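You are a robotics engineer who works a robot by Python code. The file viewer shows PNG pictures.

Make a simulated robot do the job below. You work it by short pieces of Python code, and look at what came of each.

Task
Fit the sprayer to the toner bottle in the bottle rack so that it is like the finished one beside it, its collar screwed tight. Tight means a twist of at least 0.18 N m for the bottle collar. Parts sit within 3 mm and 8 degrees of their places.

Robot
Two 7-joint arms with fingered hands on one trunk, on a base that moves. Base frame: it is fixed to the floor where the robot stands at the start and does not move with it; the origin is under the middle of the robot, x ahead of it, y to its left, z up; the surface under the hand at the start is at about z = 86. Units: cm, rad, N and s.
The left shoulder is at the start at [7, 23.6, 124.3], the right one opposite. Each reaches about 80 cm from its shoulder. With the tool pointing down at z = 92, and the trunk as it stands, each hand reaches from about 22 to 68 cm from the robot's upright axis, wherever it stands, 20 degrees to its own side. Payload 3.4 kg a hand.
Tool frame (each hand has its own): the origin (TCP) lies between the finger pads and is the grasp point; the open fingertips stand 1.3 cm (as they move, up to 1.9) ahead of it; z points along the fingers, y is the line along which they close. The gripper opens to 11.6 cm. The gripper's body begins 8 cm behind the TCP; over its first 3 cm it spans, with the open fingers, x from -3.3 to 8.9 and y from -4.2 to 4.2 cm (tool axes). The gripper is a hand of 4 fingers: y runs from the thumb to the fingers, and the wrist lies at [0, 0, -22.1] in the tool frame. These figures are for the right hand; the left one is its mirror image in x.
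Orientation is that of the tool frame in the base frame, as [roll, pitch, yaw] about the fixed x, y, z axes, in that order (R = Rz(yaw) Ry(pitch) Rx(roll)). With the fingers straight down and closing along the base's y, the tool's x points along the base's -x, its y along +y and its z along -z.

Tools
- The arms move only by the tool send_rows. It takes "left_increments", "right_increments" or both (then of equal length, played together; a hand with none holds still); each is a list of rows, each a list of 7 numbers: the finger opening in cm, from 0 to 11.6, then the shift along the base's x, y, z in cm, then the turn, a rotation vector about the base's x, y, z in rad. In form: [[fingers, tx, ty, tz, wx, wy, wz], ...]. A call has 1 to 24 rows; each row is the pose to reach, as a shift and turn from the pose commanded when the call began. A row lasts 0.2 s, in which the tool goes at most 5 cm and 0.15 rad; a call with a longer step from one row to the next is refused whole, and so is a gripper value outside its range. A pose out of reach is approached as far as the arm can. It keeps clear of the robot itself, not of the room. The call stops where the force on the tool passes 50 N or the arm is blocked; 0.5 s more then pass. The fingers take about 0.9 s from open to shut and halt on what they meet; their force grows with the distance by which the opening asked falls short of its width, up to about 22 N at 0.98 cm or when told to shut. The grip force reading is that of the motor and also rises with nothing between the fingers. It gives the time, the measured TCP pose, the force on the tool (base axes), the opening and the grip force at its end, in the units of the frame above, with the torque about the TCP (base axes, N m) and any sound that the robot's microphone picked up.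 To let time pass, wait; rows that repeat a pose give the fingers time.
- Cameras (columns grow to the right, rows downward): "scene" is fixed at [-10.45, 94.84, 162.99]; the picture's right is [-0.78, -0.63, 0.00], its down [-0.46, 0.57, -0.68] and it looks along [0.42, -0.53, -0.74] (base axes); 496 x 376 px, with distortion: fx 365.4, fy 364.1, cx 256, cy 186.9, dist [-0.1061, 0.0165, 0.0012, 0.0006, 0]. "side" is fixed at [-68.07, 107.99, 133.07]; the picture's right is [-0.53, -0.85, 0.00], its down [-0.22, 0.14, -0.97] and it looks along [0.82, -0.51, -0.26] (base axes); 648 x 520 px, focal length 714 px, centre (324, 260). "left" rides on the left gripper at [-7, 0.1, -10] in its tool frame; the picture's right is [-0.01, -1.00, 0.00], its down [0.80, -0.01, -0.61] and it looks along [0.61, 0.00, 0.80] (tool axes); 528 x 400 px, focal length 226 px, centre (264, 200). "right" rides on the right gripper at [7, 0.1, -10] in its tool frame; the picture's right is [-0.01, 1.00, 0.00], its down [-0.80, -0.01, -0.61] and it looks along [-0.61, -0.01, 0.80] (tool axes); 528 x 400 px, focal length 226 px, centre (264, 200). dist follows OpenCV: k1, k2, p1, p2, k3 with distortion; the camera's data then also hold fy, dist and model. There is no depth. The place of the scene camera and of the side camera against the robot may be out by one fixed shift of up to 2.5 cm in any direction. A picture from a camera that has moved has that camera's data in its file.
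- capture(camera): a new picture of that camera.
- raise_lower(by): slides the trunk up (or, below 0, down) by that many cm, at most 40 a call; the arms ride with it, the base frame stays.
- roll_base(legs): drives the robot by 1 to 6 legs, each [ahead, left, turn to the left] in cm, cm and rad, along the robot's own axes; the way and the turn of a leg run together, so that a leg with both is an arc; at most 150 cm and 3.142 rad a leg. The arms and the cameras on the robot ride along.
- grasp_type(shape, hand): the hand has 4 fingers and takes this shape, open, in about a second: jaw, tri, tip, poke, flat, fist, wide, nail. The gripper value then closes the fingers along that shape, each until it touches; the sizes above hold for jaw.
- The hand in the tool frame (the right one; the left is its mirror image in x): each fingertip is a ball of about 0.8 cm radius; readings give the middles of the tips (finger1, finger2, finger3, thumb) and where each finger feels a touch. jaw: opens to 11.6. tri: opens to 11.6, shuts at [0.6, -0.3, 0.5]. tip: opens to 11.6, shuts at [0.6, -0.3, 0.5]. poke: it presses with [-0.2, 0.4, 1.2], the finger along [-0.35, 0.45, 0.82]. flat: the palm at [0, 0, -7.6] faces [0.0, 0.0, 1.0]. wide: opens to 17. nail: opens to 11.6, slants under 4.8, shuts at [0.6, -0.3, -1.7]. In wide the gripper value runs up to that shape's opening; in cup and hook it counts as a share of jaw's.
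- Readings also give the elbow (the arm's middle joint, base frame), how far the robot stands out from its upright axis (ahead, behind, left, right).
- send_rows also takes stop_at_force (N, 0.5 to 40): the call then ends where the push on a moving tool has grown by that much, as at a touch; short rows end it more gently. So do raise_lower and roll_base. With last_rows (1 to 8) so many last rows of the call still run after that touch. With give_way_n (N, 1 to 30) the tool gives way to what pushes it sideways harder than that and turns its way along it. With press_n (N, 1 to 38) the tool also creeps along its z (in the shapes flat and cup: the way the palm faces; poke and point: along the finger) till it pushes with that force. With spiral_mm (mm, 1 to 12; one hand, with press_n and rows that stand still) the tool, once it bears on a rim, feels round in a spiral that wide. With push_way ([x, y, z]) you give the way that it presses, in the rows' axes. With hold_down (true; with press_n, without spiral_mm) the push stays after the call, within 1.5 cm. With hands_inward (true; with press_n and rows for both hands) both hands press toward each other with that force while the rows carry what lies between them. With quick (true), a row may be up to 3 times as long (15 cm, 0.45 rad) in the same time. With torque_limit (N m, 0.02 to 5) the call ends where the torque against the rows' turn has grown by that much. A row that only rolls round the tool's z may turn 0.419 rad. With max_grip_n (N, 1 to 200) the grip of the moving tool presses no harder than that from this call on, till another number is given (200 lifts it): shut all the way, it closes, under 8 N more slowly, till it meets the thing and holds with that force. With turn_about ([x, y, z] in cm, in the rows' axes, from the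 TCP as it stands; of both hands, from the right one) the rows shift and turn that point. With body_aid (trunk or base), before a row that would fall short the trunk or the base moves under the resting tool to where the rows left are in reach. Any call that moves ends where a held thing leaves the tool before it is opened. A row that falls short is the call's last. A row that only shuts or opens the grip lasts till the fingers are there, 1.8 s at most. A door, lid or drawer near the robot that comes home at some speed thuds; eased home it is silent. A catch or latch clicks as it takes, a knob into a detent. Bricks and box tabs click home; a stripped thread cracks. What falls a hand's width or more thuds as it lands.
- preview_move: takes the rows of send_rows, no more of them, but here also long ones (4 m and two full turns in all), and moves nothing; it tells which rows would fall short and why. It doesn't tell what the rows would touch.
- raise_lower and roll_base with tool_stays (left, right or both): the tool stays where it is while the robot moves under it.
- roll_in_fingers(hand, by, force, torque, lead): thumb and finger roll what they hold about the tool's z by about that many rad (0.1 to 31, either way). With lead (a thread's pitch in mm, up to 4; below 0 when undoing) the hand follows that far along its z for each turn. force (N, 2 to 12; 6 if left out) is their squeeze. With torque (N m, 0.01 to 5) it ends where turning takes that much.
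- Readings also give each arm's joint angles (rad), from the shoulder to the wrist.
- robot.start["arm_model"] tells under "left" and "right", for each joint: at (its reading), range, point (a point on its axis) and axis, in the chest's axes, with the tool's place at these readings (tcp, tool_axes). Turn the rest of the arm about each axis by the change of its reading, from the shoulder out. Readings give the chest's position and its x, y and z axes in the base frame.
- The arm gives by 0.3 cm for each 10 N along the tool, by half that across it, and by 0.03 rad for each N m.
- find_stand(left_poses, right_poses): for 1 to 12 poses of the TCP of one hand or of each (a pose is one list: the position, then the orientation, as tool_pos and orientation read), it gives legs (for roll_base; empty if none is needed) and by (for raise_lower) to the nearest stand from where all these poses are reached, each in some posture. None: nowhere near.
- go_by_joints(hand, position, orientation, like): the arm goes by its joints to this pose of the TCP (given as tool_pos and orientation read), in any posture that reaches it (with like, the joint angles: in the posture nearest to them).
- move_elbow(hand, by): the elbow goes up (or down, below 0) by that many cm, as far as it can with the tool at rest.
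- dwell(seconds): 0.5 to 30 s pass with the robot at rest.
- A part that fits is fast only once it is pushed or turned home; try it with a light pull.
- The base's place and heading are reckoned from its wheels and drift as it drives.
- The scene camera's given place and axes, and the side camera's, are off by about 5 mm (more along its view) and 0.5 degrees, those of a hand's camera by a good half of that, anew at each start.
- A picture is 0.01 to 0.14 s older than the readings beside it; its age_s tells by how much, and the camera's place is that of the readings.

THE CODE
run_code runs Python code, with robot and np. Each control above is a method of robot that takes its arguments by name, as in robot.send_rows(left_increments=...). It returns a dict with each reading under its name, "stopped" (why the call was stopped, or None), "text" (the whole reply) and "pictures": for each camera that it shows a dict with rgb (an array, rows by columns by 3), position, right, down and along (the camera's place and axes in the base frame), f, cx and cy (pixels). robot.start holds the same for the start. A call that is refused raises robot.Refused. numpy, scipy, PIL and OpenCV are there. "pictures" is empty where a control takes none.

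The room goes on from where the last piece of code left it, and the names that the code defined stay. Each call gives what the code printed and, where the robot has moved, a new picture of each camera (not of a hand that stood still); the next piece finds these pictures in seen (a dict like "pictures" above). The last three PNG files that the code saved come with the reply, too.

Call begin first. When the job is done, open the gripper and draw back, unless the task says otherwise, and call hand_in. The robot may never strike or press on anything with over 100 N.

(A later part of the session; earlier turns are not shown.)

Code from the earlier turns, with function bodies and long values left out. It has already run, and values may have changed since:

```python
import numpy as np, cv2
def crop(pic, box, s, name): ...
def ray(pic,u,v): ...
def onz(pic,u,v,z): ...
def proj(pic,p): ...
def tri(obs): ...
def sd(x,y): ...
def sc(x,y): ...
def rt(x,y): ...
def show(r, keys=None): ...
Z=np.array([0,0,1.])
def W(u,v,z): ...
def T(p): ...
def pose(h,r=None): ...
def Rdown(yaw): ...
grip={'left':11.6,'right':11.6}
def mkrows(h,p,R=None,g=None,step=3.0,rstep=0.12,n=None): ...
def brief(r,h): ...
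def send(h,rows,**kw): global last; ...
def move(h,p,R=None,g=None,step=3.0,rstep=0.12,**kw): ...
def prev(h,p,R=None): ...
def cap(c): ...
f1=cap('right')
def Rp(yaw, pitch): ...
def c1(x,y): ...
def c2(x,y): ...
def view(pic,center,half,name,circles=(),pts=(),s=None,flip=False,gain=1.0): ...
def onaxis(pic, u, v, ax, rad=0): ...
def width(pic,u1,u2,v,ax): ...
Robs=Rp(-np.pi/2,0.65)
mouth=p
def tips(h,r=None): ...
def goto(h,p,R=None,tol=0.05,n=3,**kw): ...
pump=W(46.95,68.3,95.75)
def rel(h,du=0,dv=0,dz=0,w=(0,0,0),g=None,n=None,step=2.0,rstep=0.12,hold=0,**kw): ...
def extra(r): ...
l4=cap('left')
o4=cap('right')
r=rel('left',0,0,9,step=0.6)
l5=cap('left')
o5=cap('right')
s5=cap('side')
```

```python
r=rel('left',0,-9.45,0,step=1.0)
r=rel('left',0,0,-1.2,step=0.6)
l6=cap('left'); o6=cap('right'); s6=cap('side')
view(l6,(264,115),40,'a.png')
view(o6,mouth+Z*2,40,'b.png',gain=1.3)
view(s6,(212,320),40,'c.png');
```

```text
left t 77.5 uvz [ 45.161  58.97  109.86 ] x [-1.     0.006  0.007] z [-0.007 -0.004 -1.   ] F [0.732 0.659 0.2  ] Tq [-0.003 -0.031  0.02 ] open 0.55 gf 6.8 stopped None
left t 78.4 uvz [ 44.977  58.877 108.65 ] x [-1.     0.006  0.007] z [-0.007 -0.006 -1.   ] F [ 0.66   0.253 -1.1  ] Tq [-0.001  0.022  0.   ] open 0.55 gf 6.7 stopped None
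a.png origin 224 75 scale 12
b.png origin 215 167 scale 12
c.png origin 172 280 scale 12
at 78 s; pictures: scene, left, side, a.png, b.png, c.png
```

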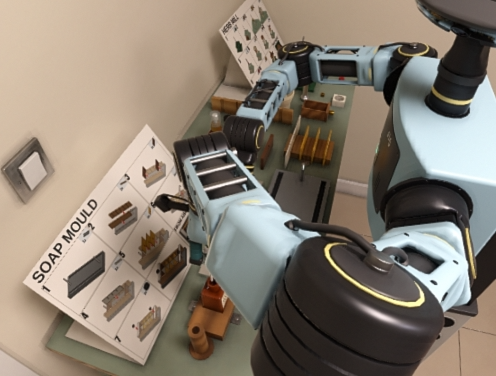

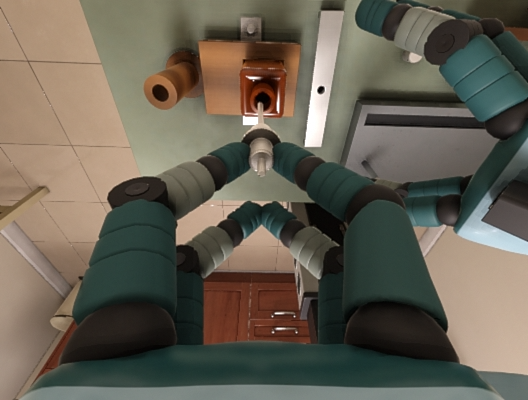

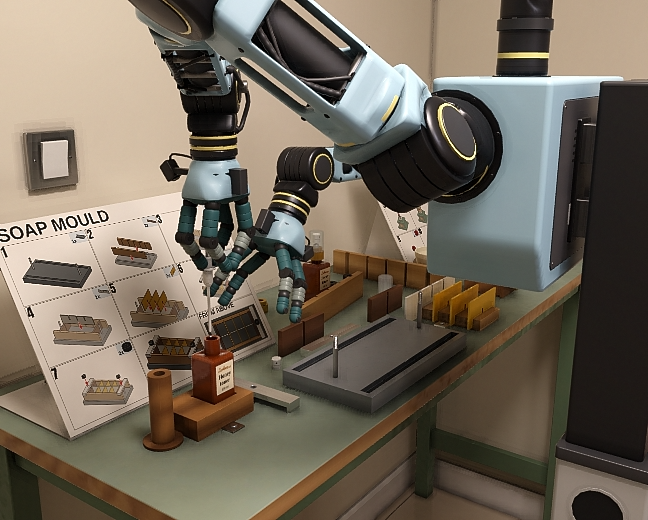

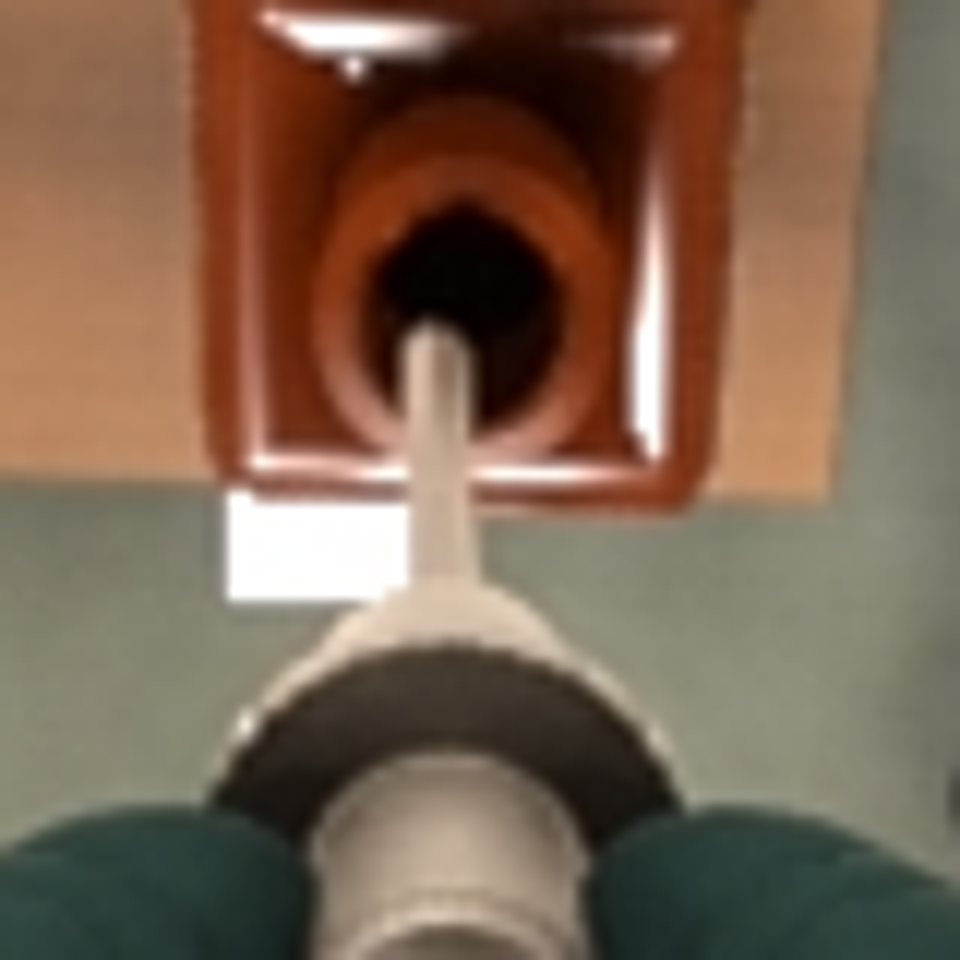

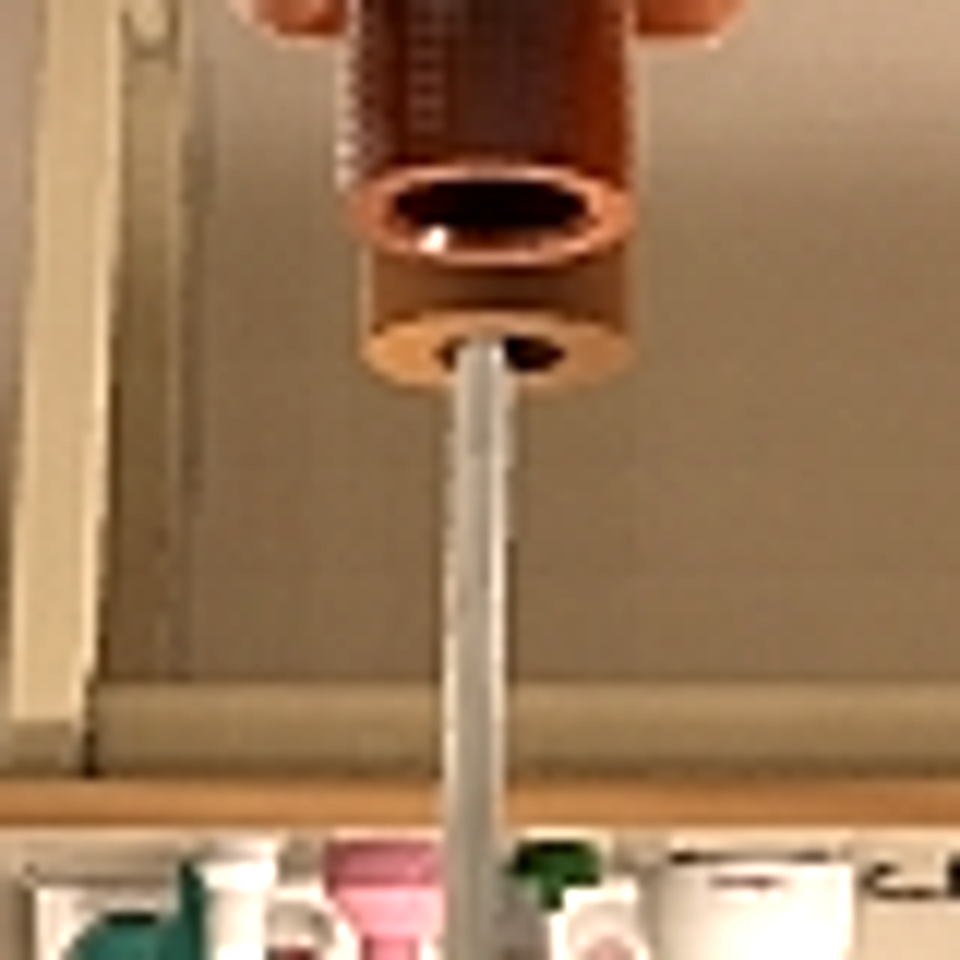

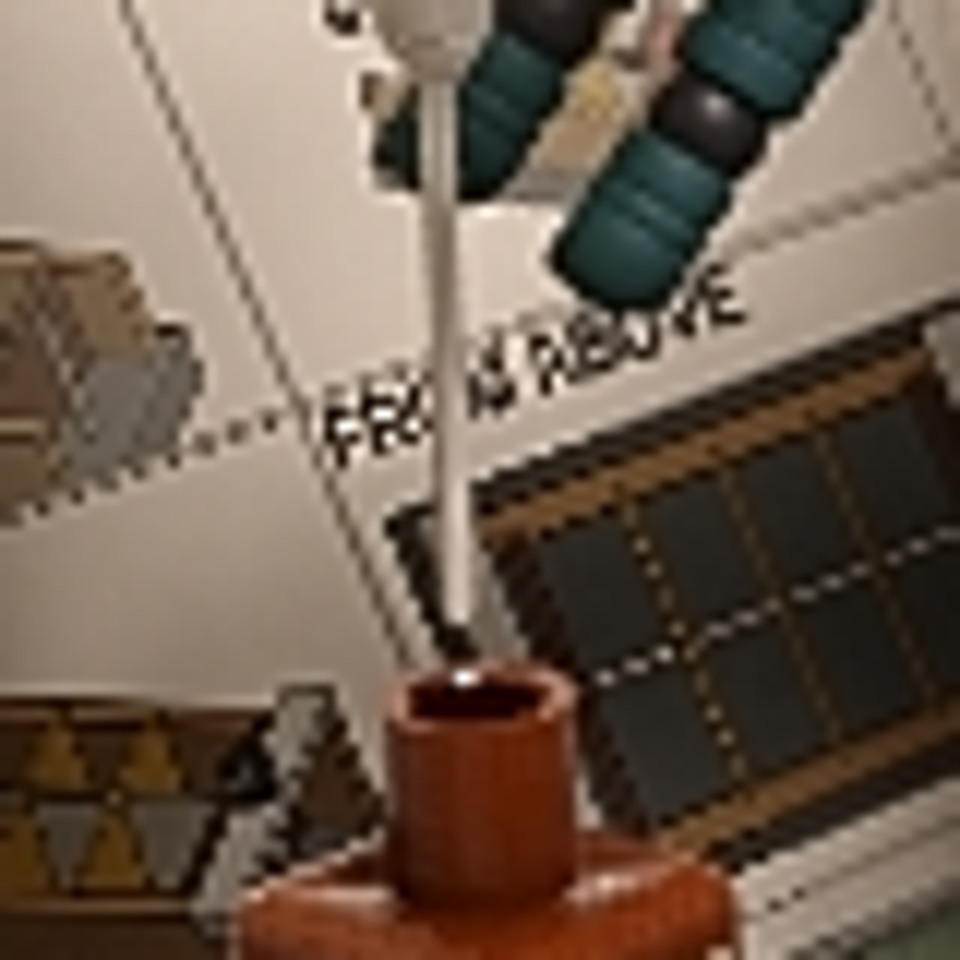

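```python
r=rel('left',-0.07,-0.15,0)
r=rel('left',0,0,-6.5,step=0.5,stop_at_force=3)
l6=cap('left'); o6=cap('right'); s6=cap('side')
view(l6,(264,135),40,'a.png')
view(o6,mouth+Z*2,40,'b.png',gain=1.3)
view(s6,(212,325),40,'c.png');
```

```text
left t 79.1 uvz [ 44.956  58.832 108.69 ] x [-1.     0.007  0.005] z [-0.005 -0.004 -1.   ] F [-0.773 -0.75  -0.2  ] Tq [-0.017 -0.014 -0.03 ] open 0.55 gf 6.9 stopped None
left t 82.2 uvz [ 44.868  58.51  102.06 ] x [-1.     0.005  0.007] z [-0.007 -0.004 -1.   ] F [-0.052 -0.853  0.6  ] Tq [-0.004 -0.009  0.03 ] open 0.5 gf 7.0 stopped None
a.png origin 224 95 scale 12
b.png origin 215 167 scale 12
c.png origin 172 285 scale 12
at 82 s; pictures: scene, left, side, a.png, b.png, c.png
```

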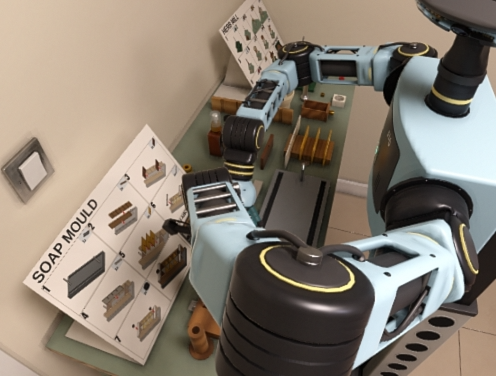

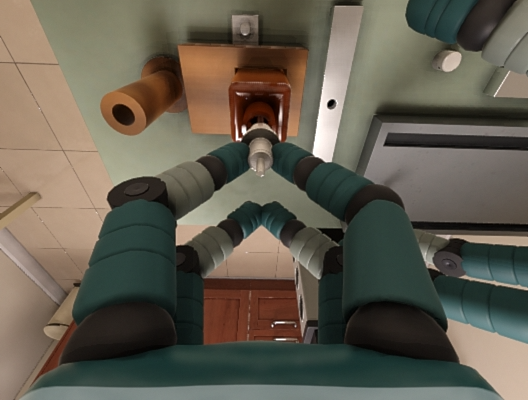

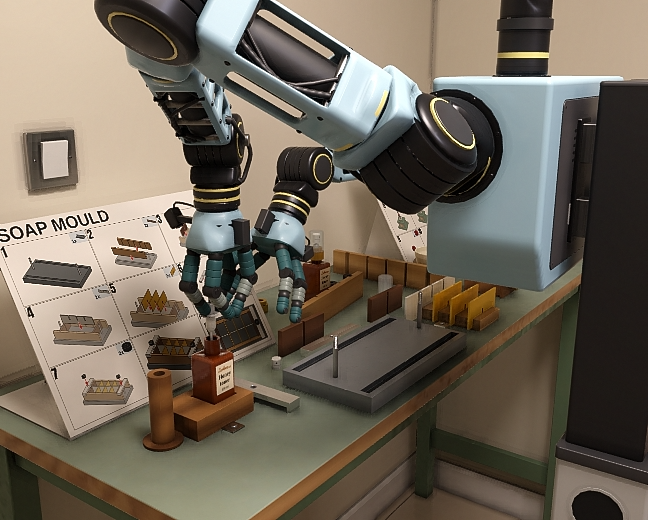

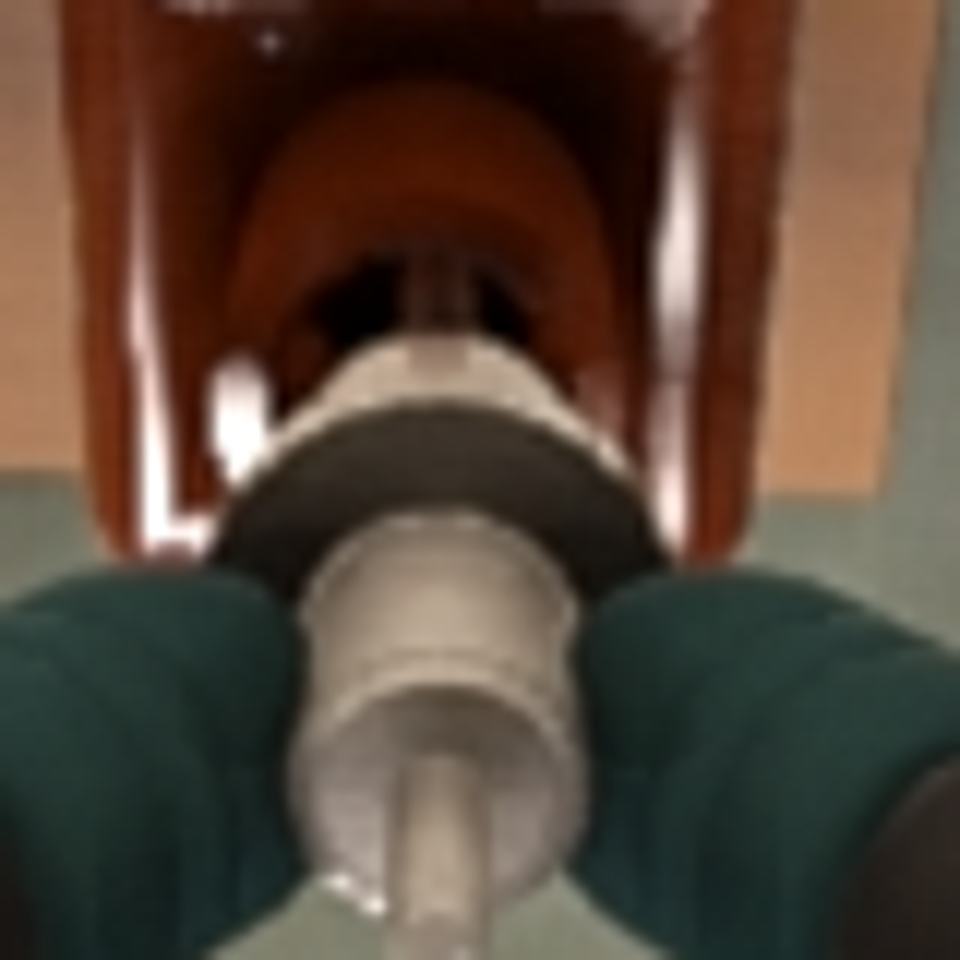

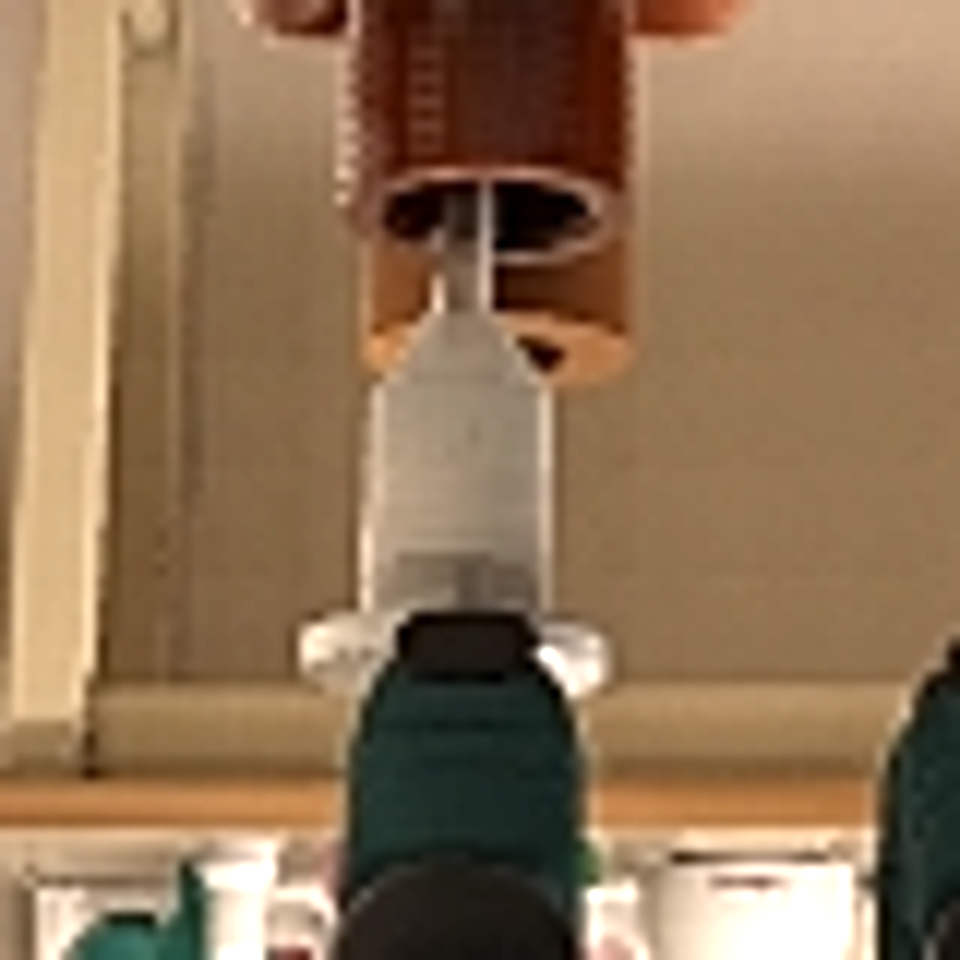

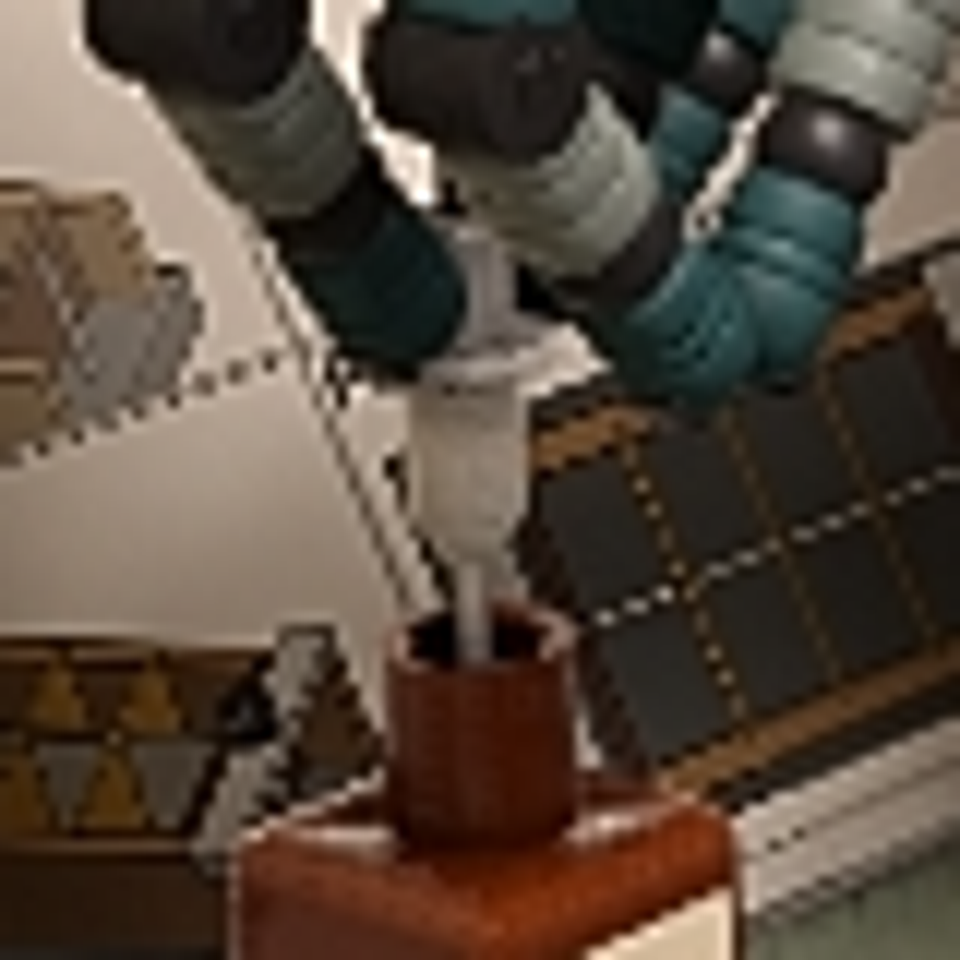

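```python
r=rel('left',-0.19,0.08,0)
r=rel('left',0,0,-2.7,step=0.3,stop_at_force=3)
l6=cap('left'); o6=cap('right'); s6=cap('side')
view(l6,(264,145),40,'a.png')
view(o6,mouth+Z*1,40,'b.png',gain=1.3)
view(s6,(212,335),40,'c.png');
```

```text
left t 82.7 uvz [ 44.784  58.69  102.02 ] x [-1.     0.006  0.006] z [-0.006 -0.006 -1.   ] F [ 0.181 -1.066 -0.3  ] Tq [0.026 0.01  0.01 ] open 0.5 gf 6.8 stopped None
left t 85.1 uvz [44.878 58.681 99.33 ] x [-1.     0.008  0.007] z [-0.007 -0.003 -1.   ] F [0.041 0.091 0.4  ] Tq [0.039 0.037 0.05 ] open 0.5 gf 7.3 stopped None
a.png origin 224 105 scale 12
b.png origin 215 156 scale 12
c.png origin 172 295 scale 12
at 85 s; pictures: scene, left, side, a.png, b.png, c.png
```

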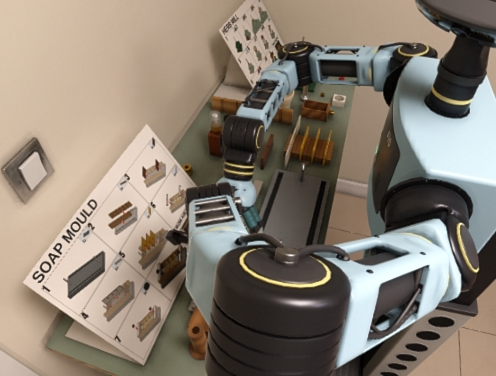

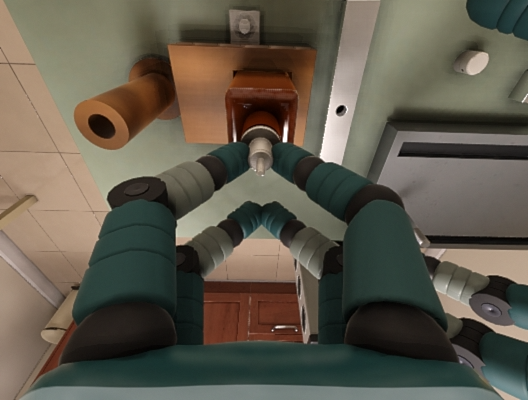

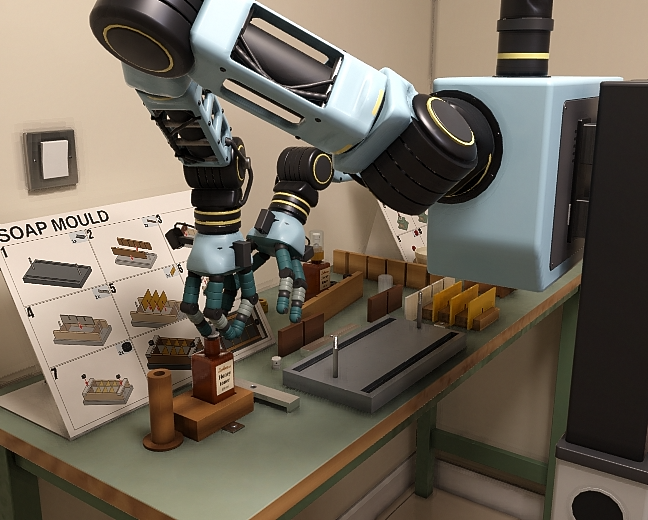

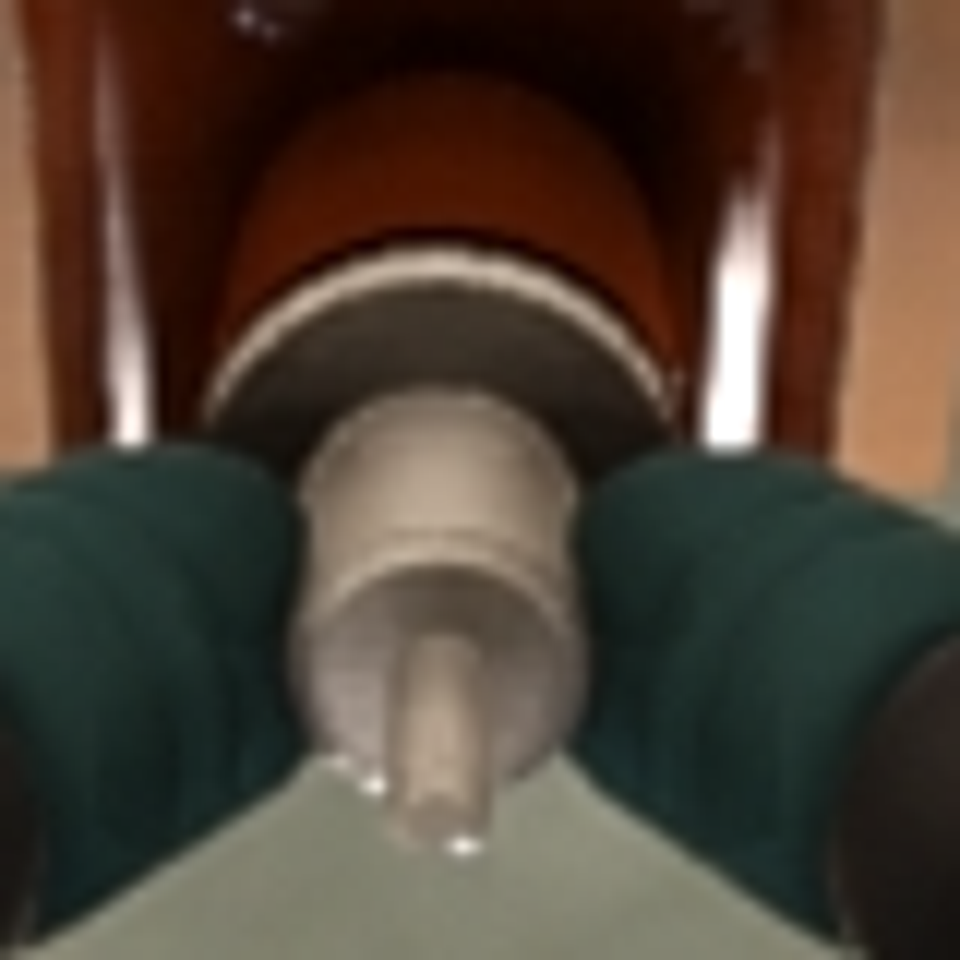

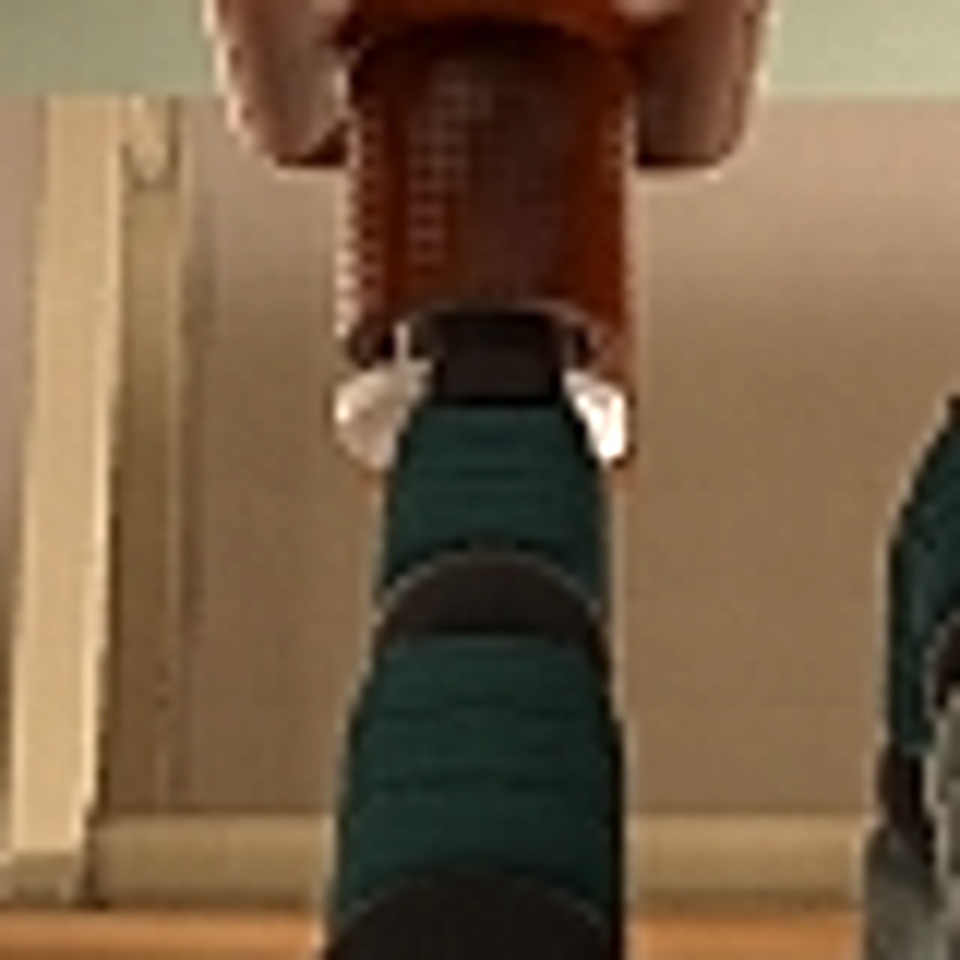

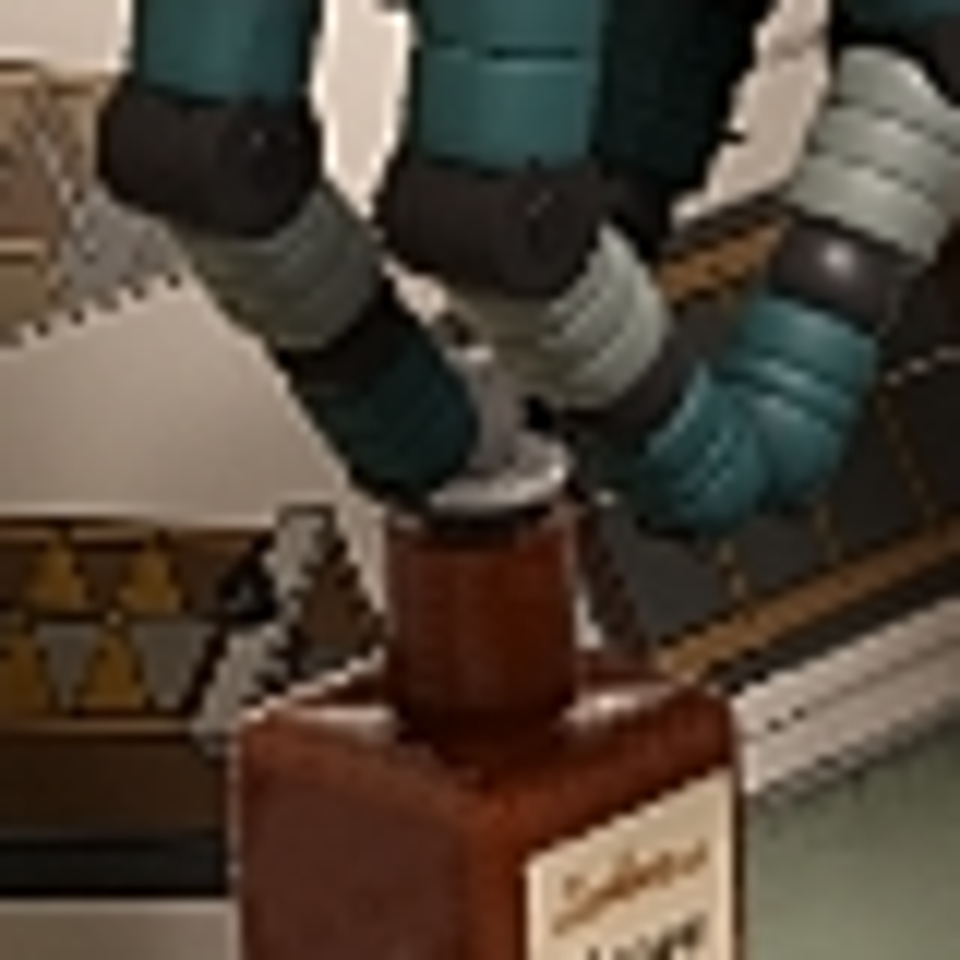

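```python
r=rel('left',-0.04,-0.03,-0.8,n=10,stop_at_force=2.5); extra(r)
r=robot.dwell(seconds=0.6); last=r; extra(r)
o6=cap('right'); s6=cap('side')
view(o6,mouth+Z*1,40,'b.png',gain=1.3)
view(s6,(212,335),40,'c.png');
```

```text
left t 87.4 uvz [44.816 58.763 98.91 ] x [-1.     0.006  0.004] z [-0.004 -0.003 -1.   ] F [ 0.519  0.426 -0.3  ] Tq [-0.004 -0.009  0.01 ] open 0.5 gf 7.1 stopped stopped in row 9 (left hand): the force on the tool changed by as much as was asked; the commanded pose now lies on the row's line, as far along as the tool got
   left_fingertips: [[-1.89, 1.31, 0.4], [1.86, 0.49, 0.3], [1.88, -0.62, 0.52], [-1.94, -0.95, 0.46]]
   left_touch: [[-1.96, 0.7, 0.43], -, -, [-1.94, -0.53, 0.55]]
   right_fingertips: [[1.88, 6.65, 0.48], [-2.01, 6.73, 0.48], [-1.9, -6.58, 0.45], [1.83, -6.59, 0.47]]
   left joints allow a turn about the tool's z of: [2.443, -3.491]
   stopped in row 9 (left hand): the force on the tool changed by as much as was asked; the commanded pose now lies on the row's line, as far along as the tool got
   left_mean force: [0.45, 0.02, 0.65]
   left_fingertips: [[-1.89, 1.31, 0.4], [1.86, 0.49, 0.3], [1.88, -0.62, 0.52], [-1.94, -0.95, 0.46]]
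   left_touch: [[-1.89, 0.72, 0.46], -, -, [-2.03, -0.5, 0.52]]
   right_mean force: [-0.09, -0.13, -0.02]
   right_fingertips: [[1.88, 6.65, 0.48], [-2.01, 6.73, 0.48], [-1.9, -6.58, 0.45], [1.83, -6.59, 0.47]]
b.png origin 215 156 scale 12
c.png origin 172 295 scale 12
at 88 s; pictures: scene, left, side, b.png, c.png
```

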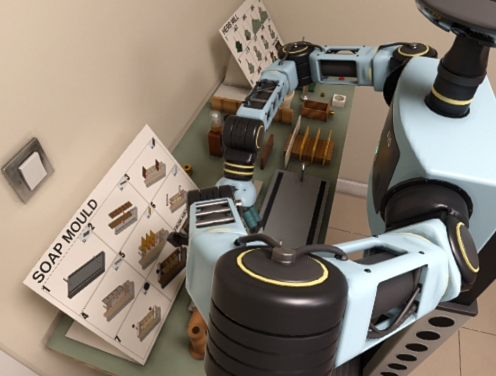

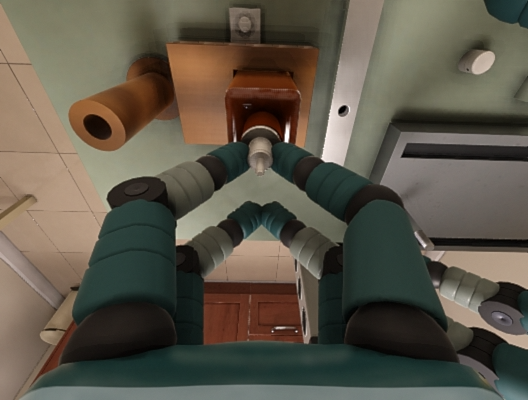

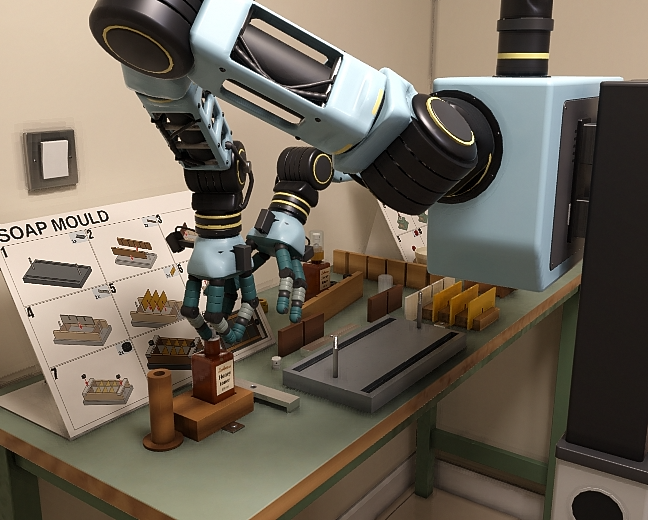

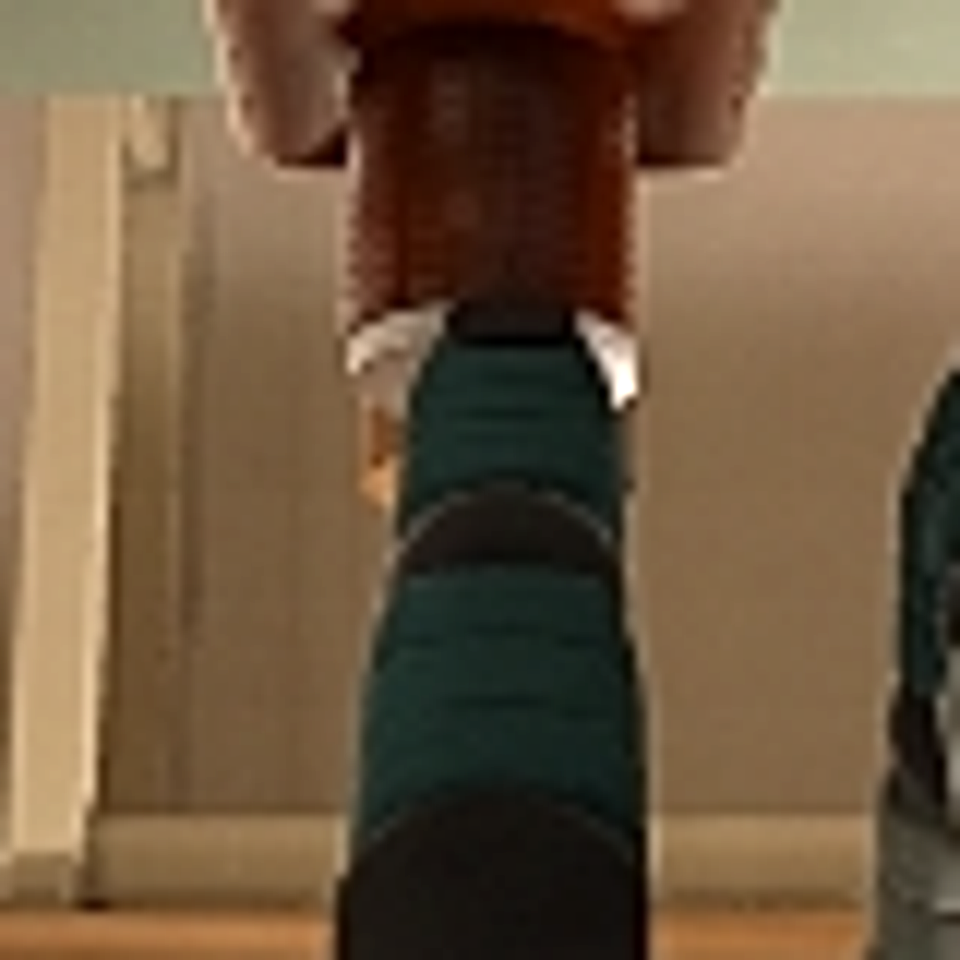

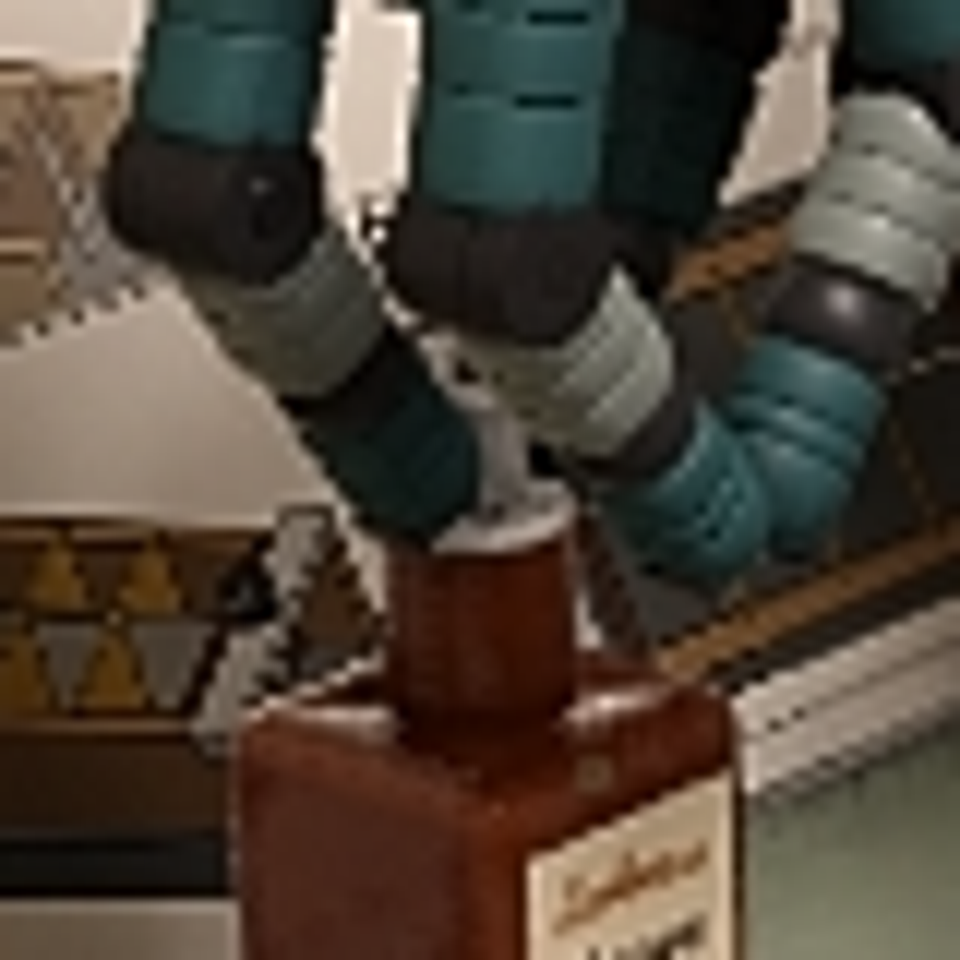

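```python
rel('left',g=3.5,hold=2)
rel('left',0,0,6,step=1.0)
l7=cap('left')
rel('left',-4,14,8,step=2.5)
o7=cap('right'); s7=cap('side')
view(l7,mouth,40,'a.png')
view(o7,mouth+Z*1,40,'b.png',gain=1.3)
view(s7,(212,335),40,'c.png');
```

```text
left t 89.5 uvz [44.77  58.904 98.94 ] x [-1.     0.006  0.004] z [-0.004 -0.003 -1.   ] F [-0.051  0.132 -0.7  ] Tq [ 0.022  0.001 -0.01 ] open 3.58 gf 0.2 stopped None
left t 91.2 uvz [ 44.888  58.972 104.91 ] x [-1.     0.006  0.004] z [-0.004 -0.005 -1.   ] F [-0.874 -0.486  0.5  ] Tq [ 0.045  0.002 -0.02 ] open 3.58 gf 0.2 stopped None
left t 93.3 uvz [ 40.752  73.205 113.04 ] x [-1.     0.008  0.004] z [-0.004 -0.005 -1.   ] F [-0.458 -0.781 -0.1  ] Tq [0.004 0.009 0.01 ] open 3.59 gf 0.1 stopped None
a.png origin 226 71 scale 12
b.png origin 215 156 scale 12
c.png origin 172 295 scale 12
at 93 s; pictures: scene, left, side, a.png, b.png, c.png
```

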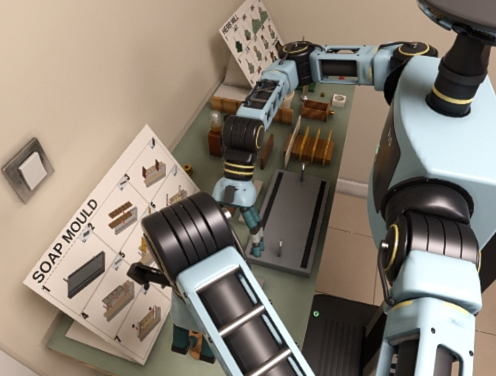

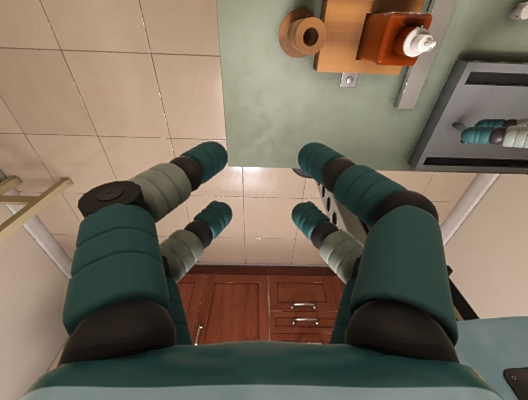

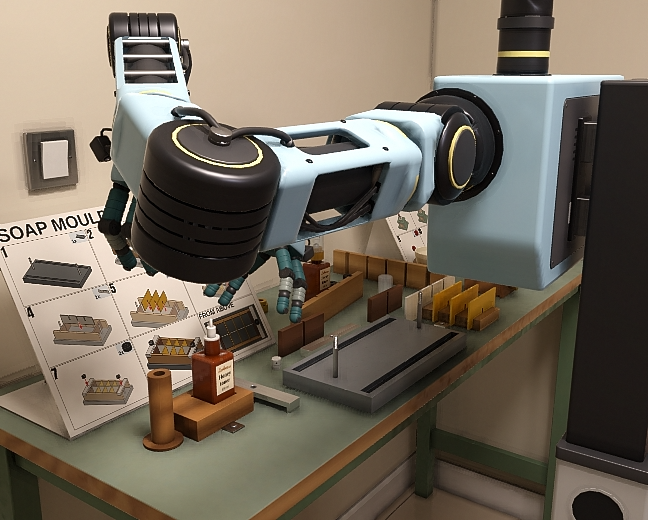

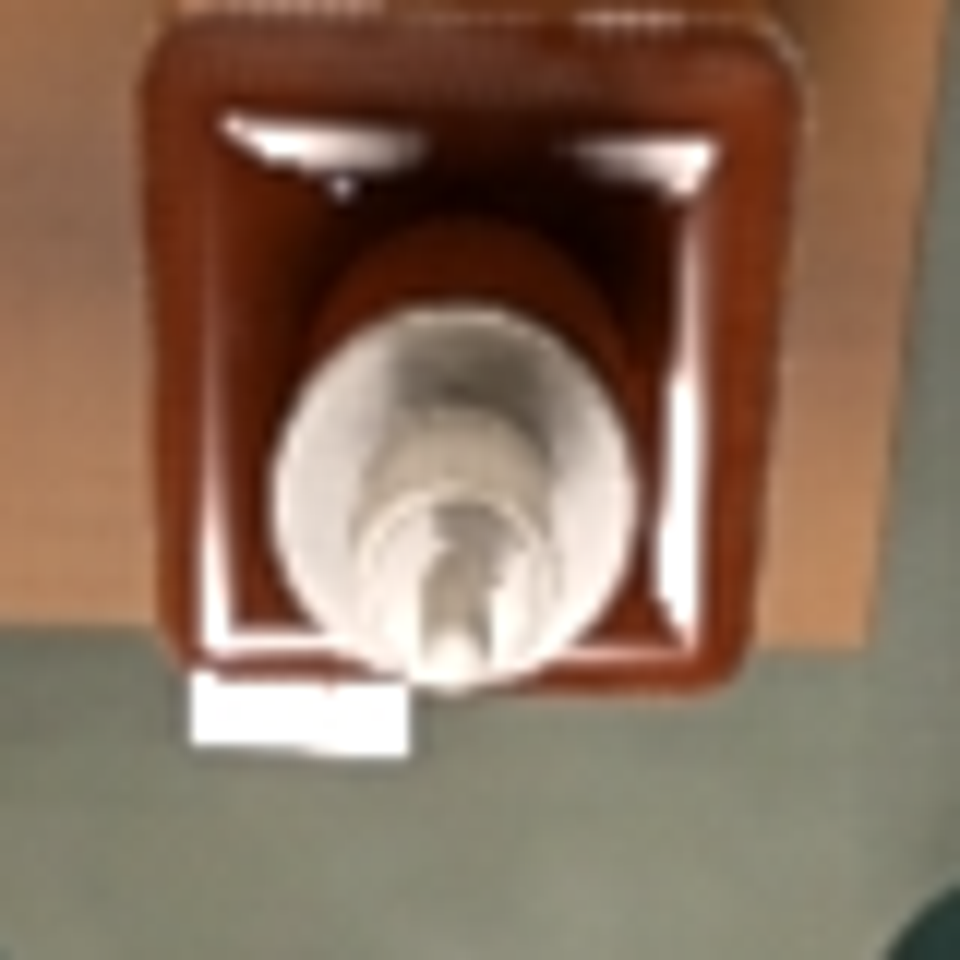

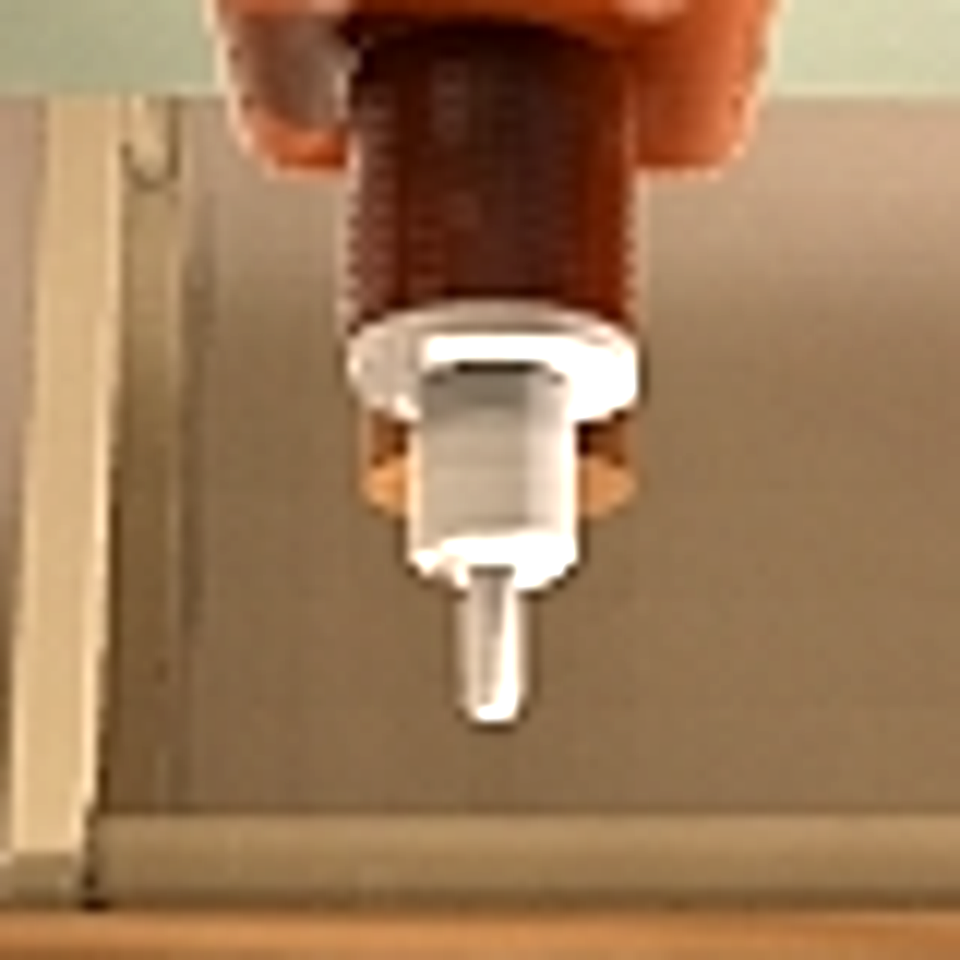

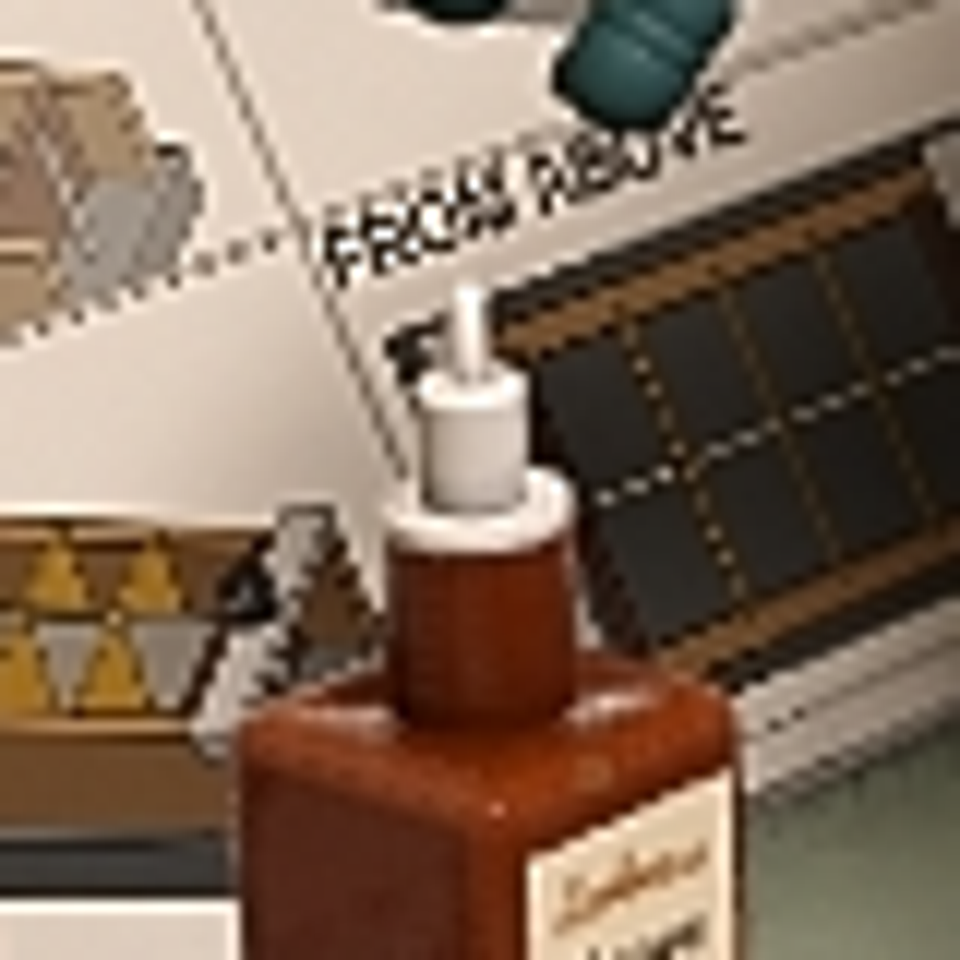

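```python
print('back edge',T(onz(f1,300,220.5,85.6)),T(onz(f1,300,230,85.6)))
move('right',W(46,44,107),Robs)
move('right',W(50,26,108),Rdown(np.pi))
r=robot.grasp_type(shape='tip',hand='right'); last=r
rel('right',g=5)
prev('right',W(69.1,21.3,87),Rdown(np.pi))
move('right',W(65,21.3,108),Rdown(np.pi))
move('right',W(65,21.3,96),Rdown(np.pi))
k1=cap('right')
collar=W(69.1,21.3,88.1)
view(k1,collar,40,'a.png',gain=1.5,pts=[collar]);
```

```text
back edge [77.519 16.109 85.6  ] [79.84  16.322 85.6  ]
right t 94.6 uvz [ 46.022  44.075 106.97 ] x [ 0.002 -0.793 -0.609] z [-0.001  0.609 -0.793] F [-0.274  0.122  0.3  ] Tq [-0.004 -0.009 -0.01 ] open 11.6 gf 0.0 stopped None
right t 98.0 uvz [ 49.813  26.03  108.18 ] x [-1.     0.     0.009] z [-0.009  0.001 -1.   ] F [ 0.262 -0.884 -0.3  ] Tq [-0.014  0.017  0.03 ] open 11.6 gf 0.1 stopped None
right t 100.8 uvz [ 49.791  26.029 108.17 ] x [-1.    -0.002  0.007] z [-0.007  0.001 -1.   ] F [ 0.324 -0.254  0.9  ] Tq [ 0.031 -0.003  0.02 ] open 4.92 gf 0.0 stopped None
every row is in reach
right fingertips at the last pose, as now bent (base frame): [[51.5, 49.9, 86.3], [55.0, 51.4, 86.3], [57.7, 45.4, 86.3], [54.2, 43.8, 86.3]]
right t 102.6 uvz [ 65.076  21.263 108.11 ] x [-1.    -0.003  0.   ] z [ 0.    -0.002 -1.   ] F [ 0.243 -0.437  0.4  ] Tq [-0.024 -0.055  0.   ] open 4.97 gf 0.0 stopped None
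right t 104.1 uvz [65.009 21.358 95.73 ] x [-1.    -0.003  0.   ] z [ 0.    -0.003 -1.   ] F [ 0.295  0.416 -0.1  ] Tq [-0.054  0.002 -0.01 ] open 4.97 gf 0.1 stopped None
a.png origin 224 141 scale 12
at 104 s; pictures: scene, right, side, a.png
```

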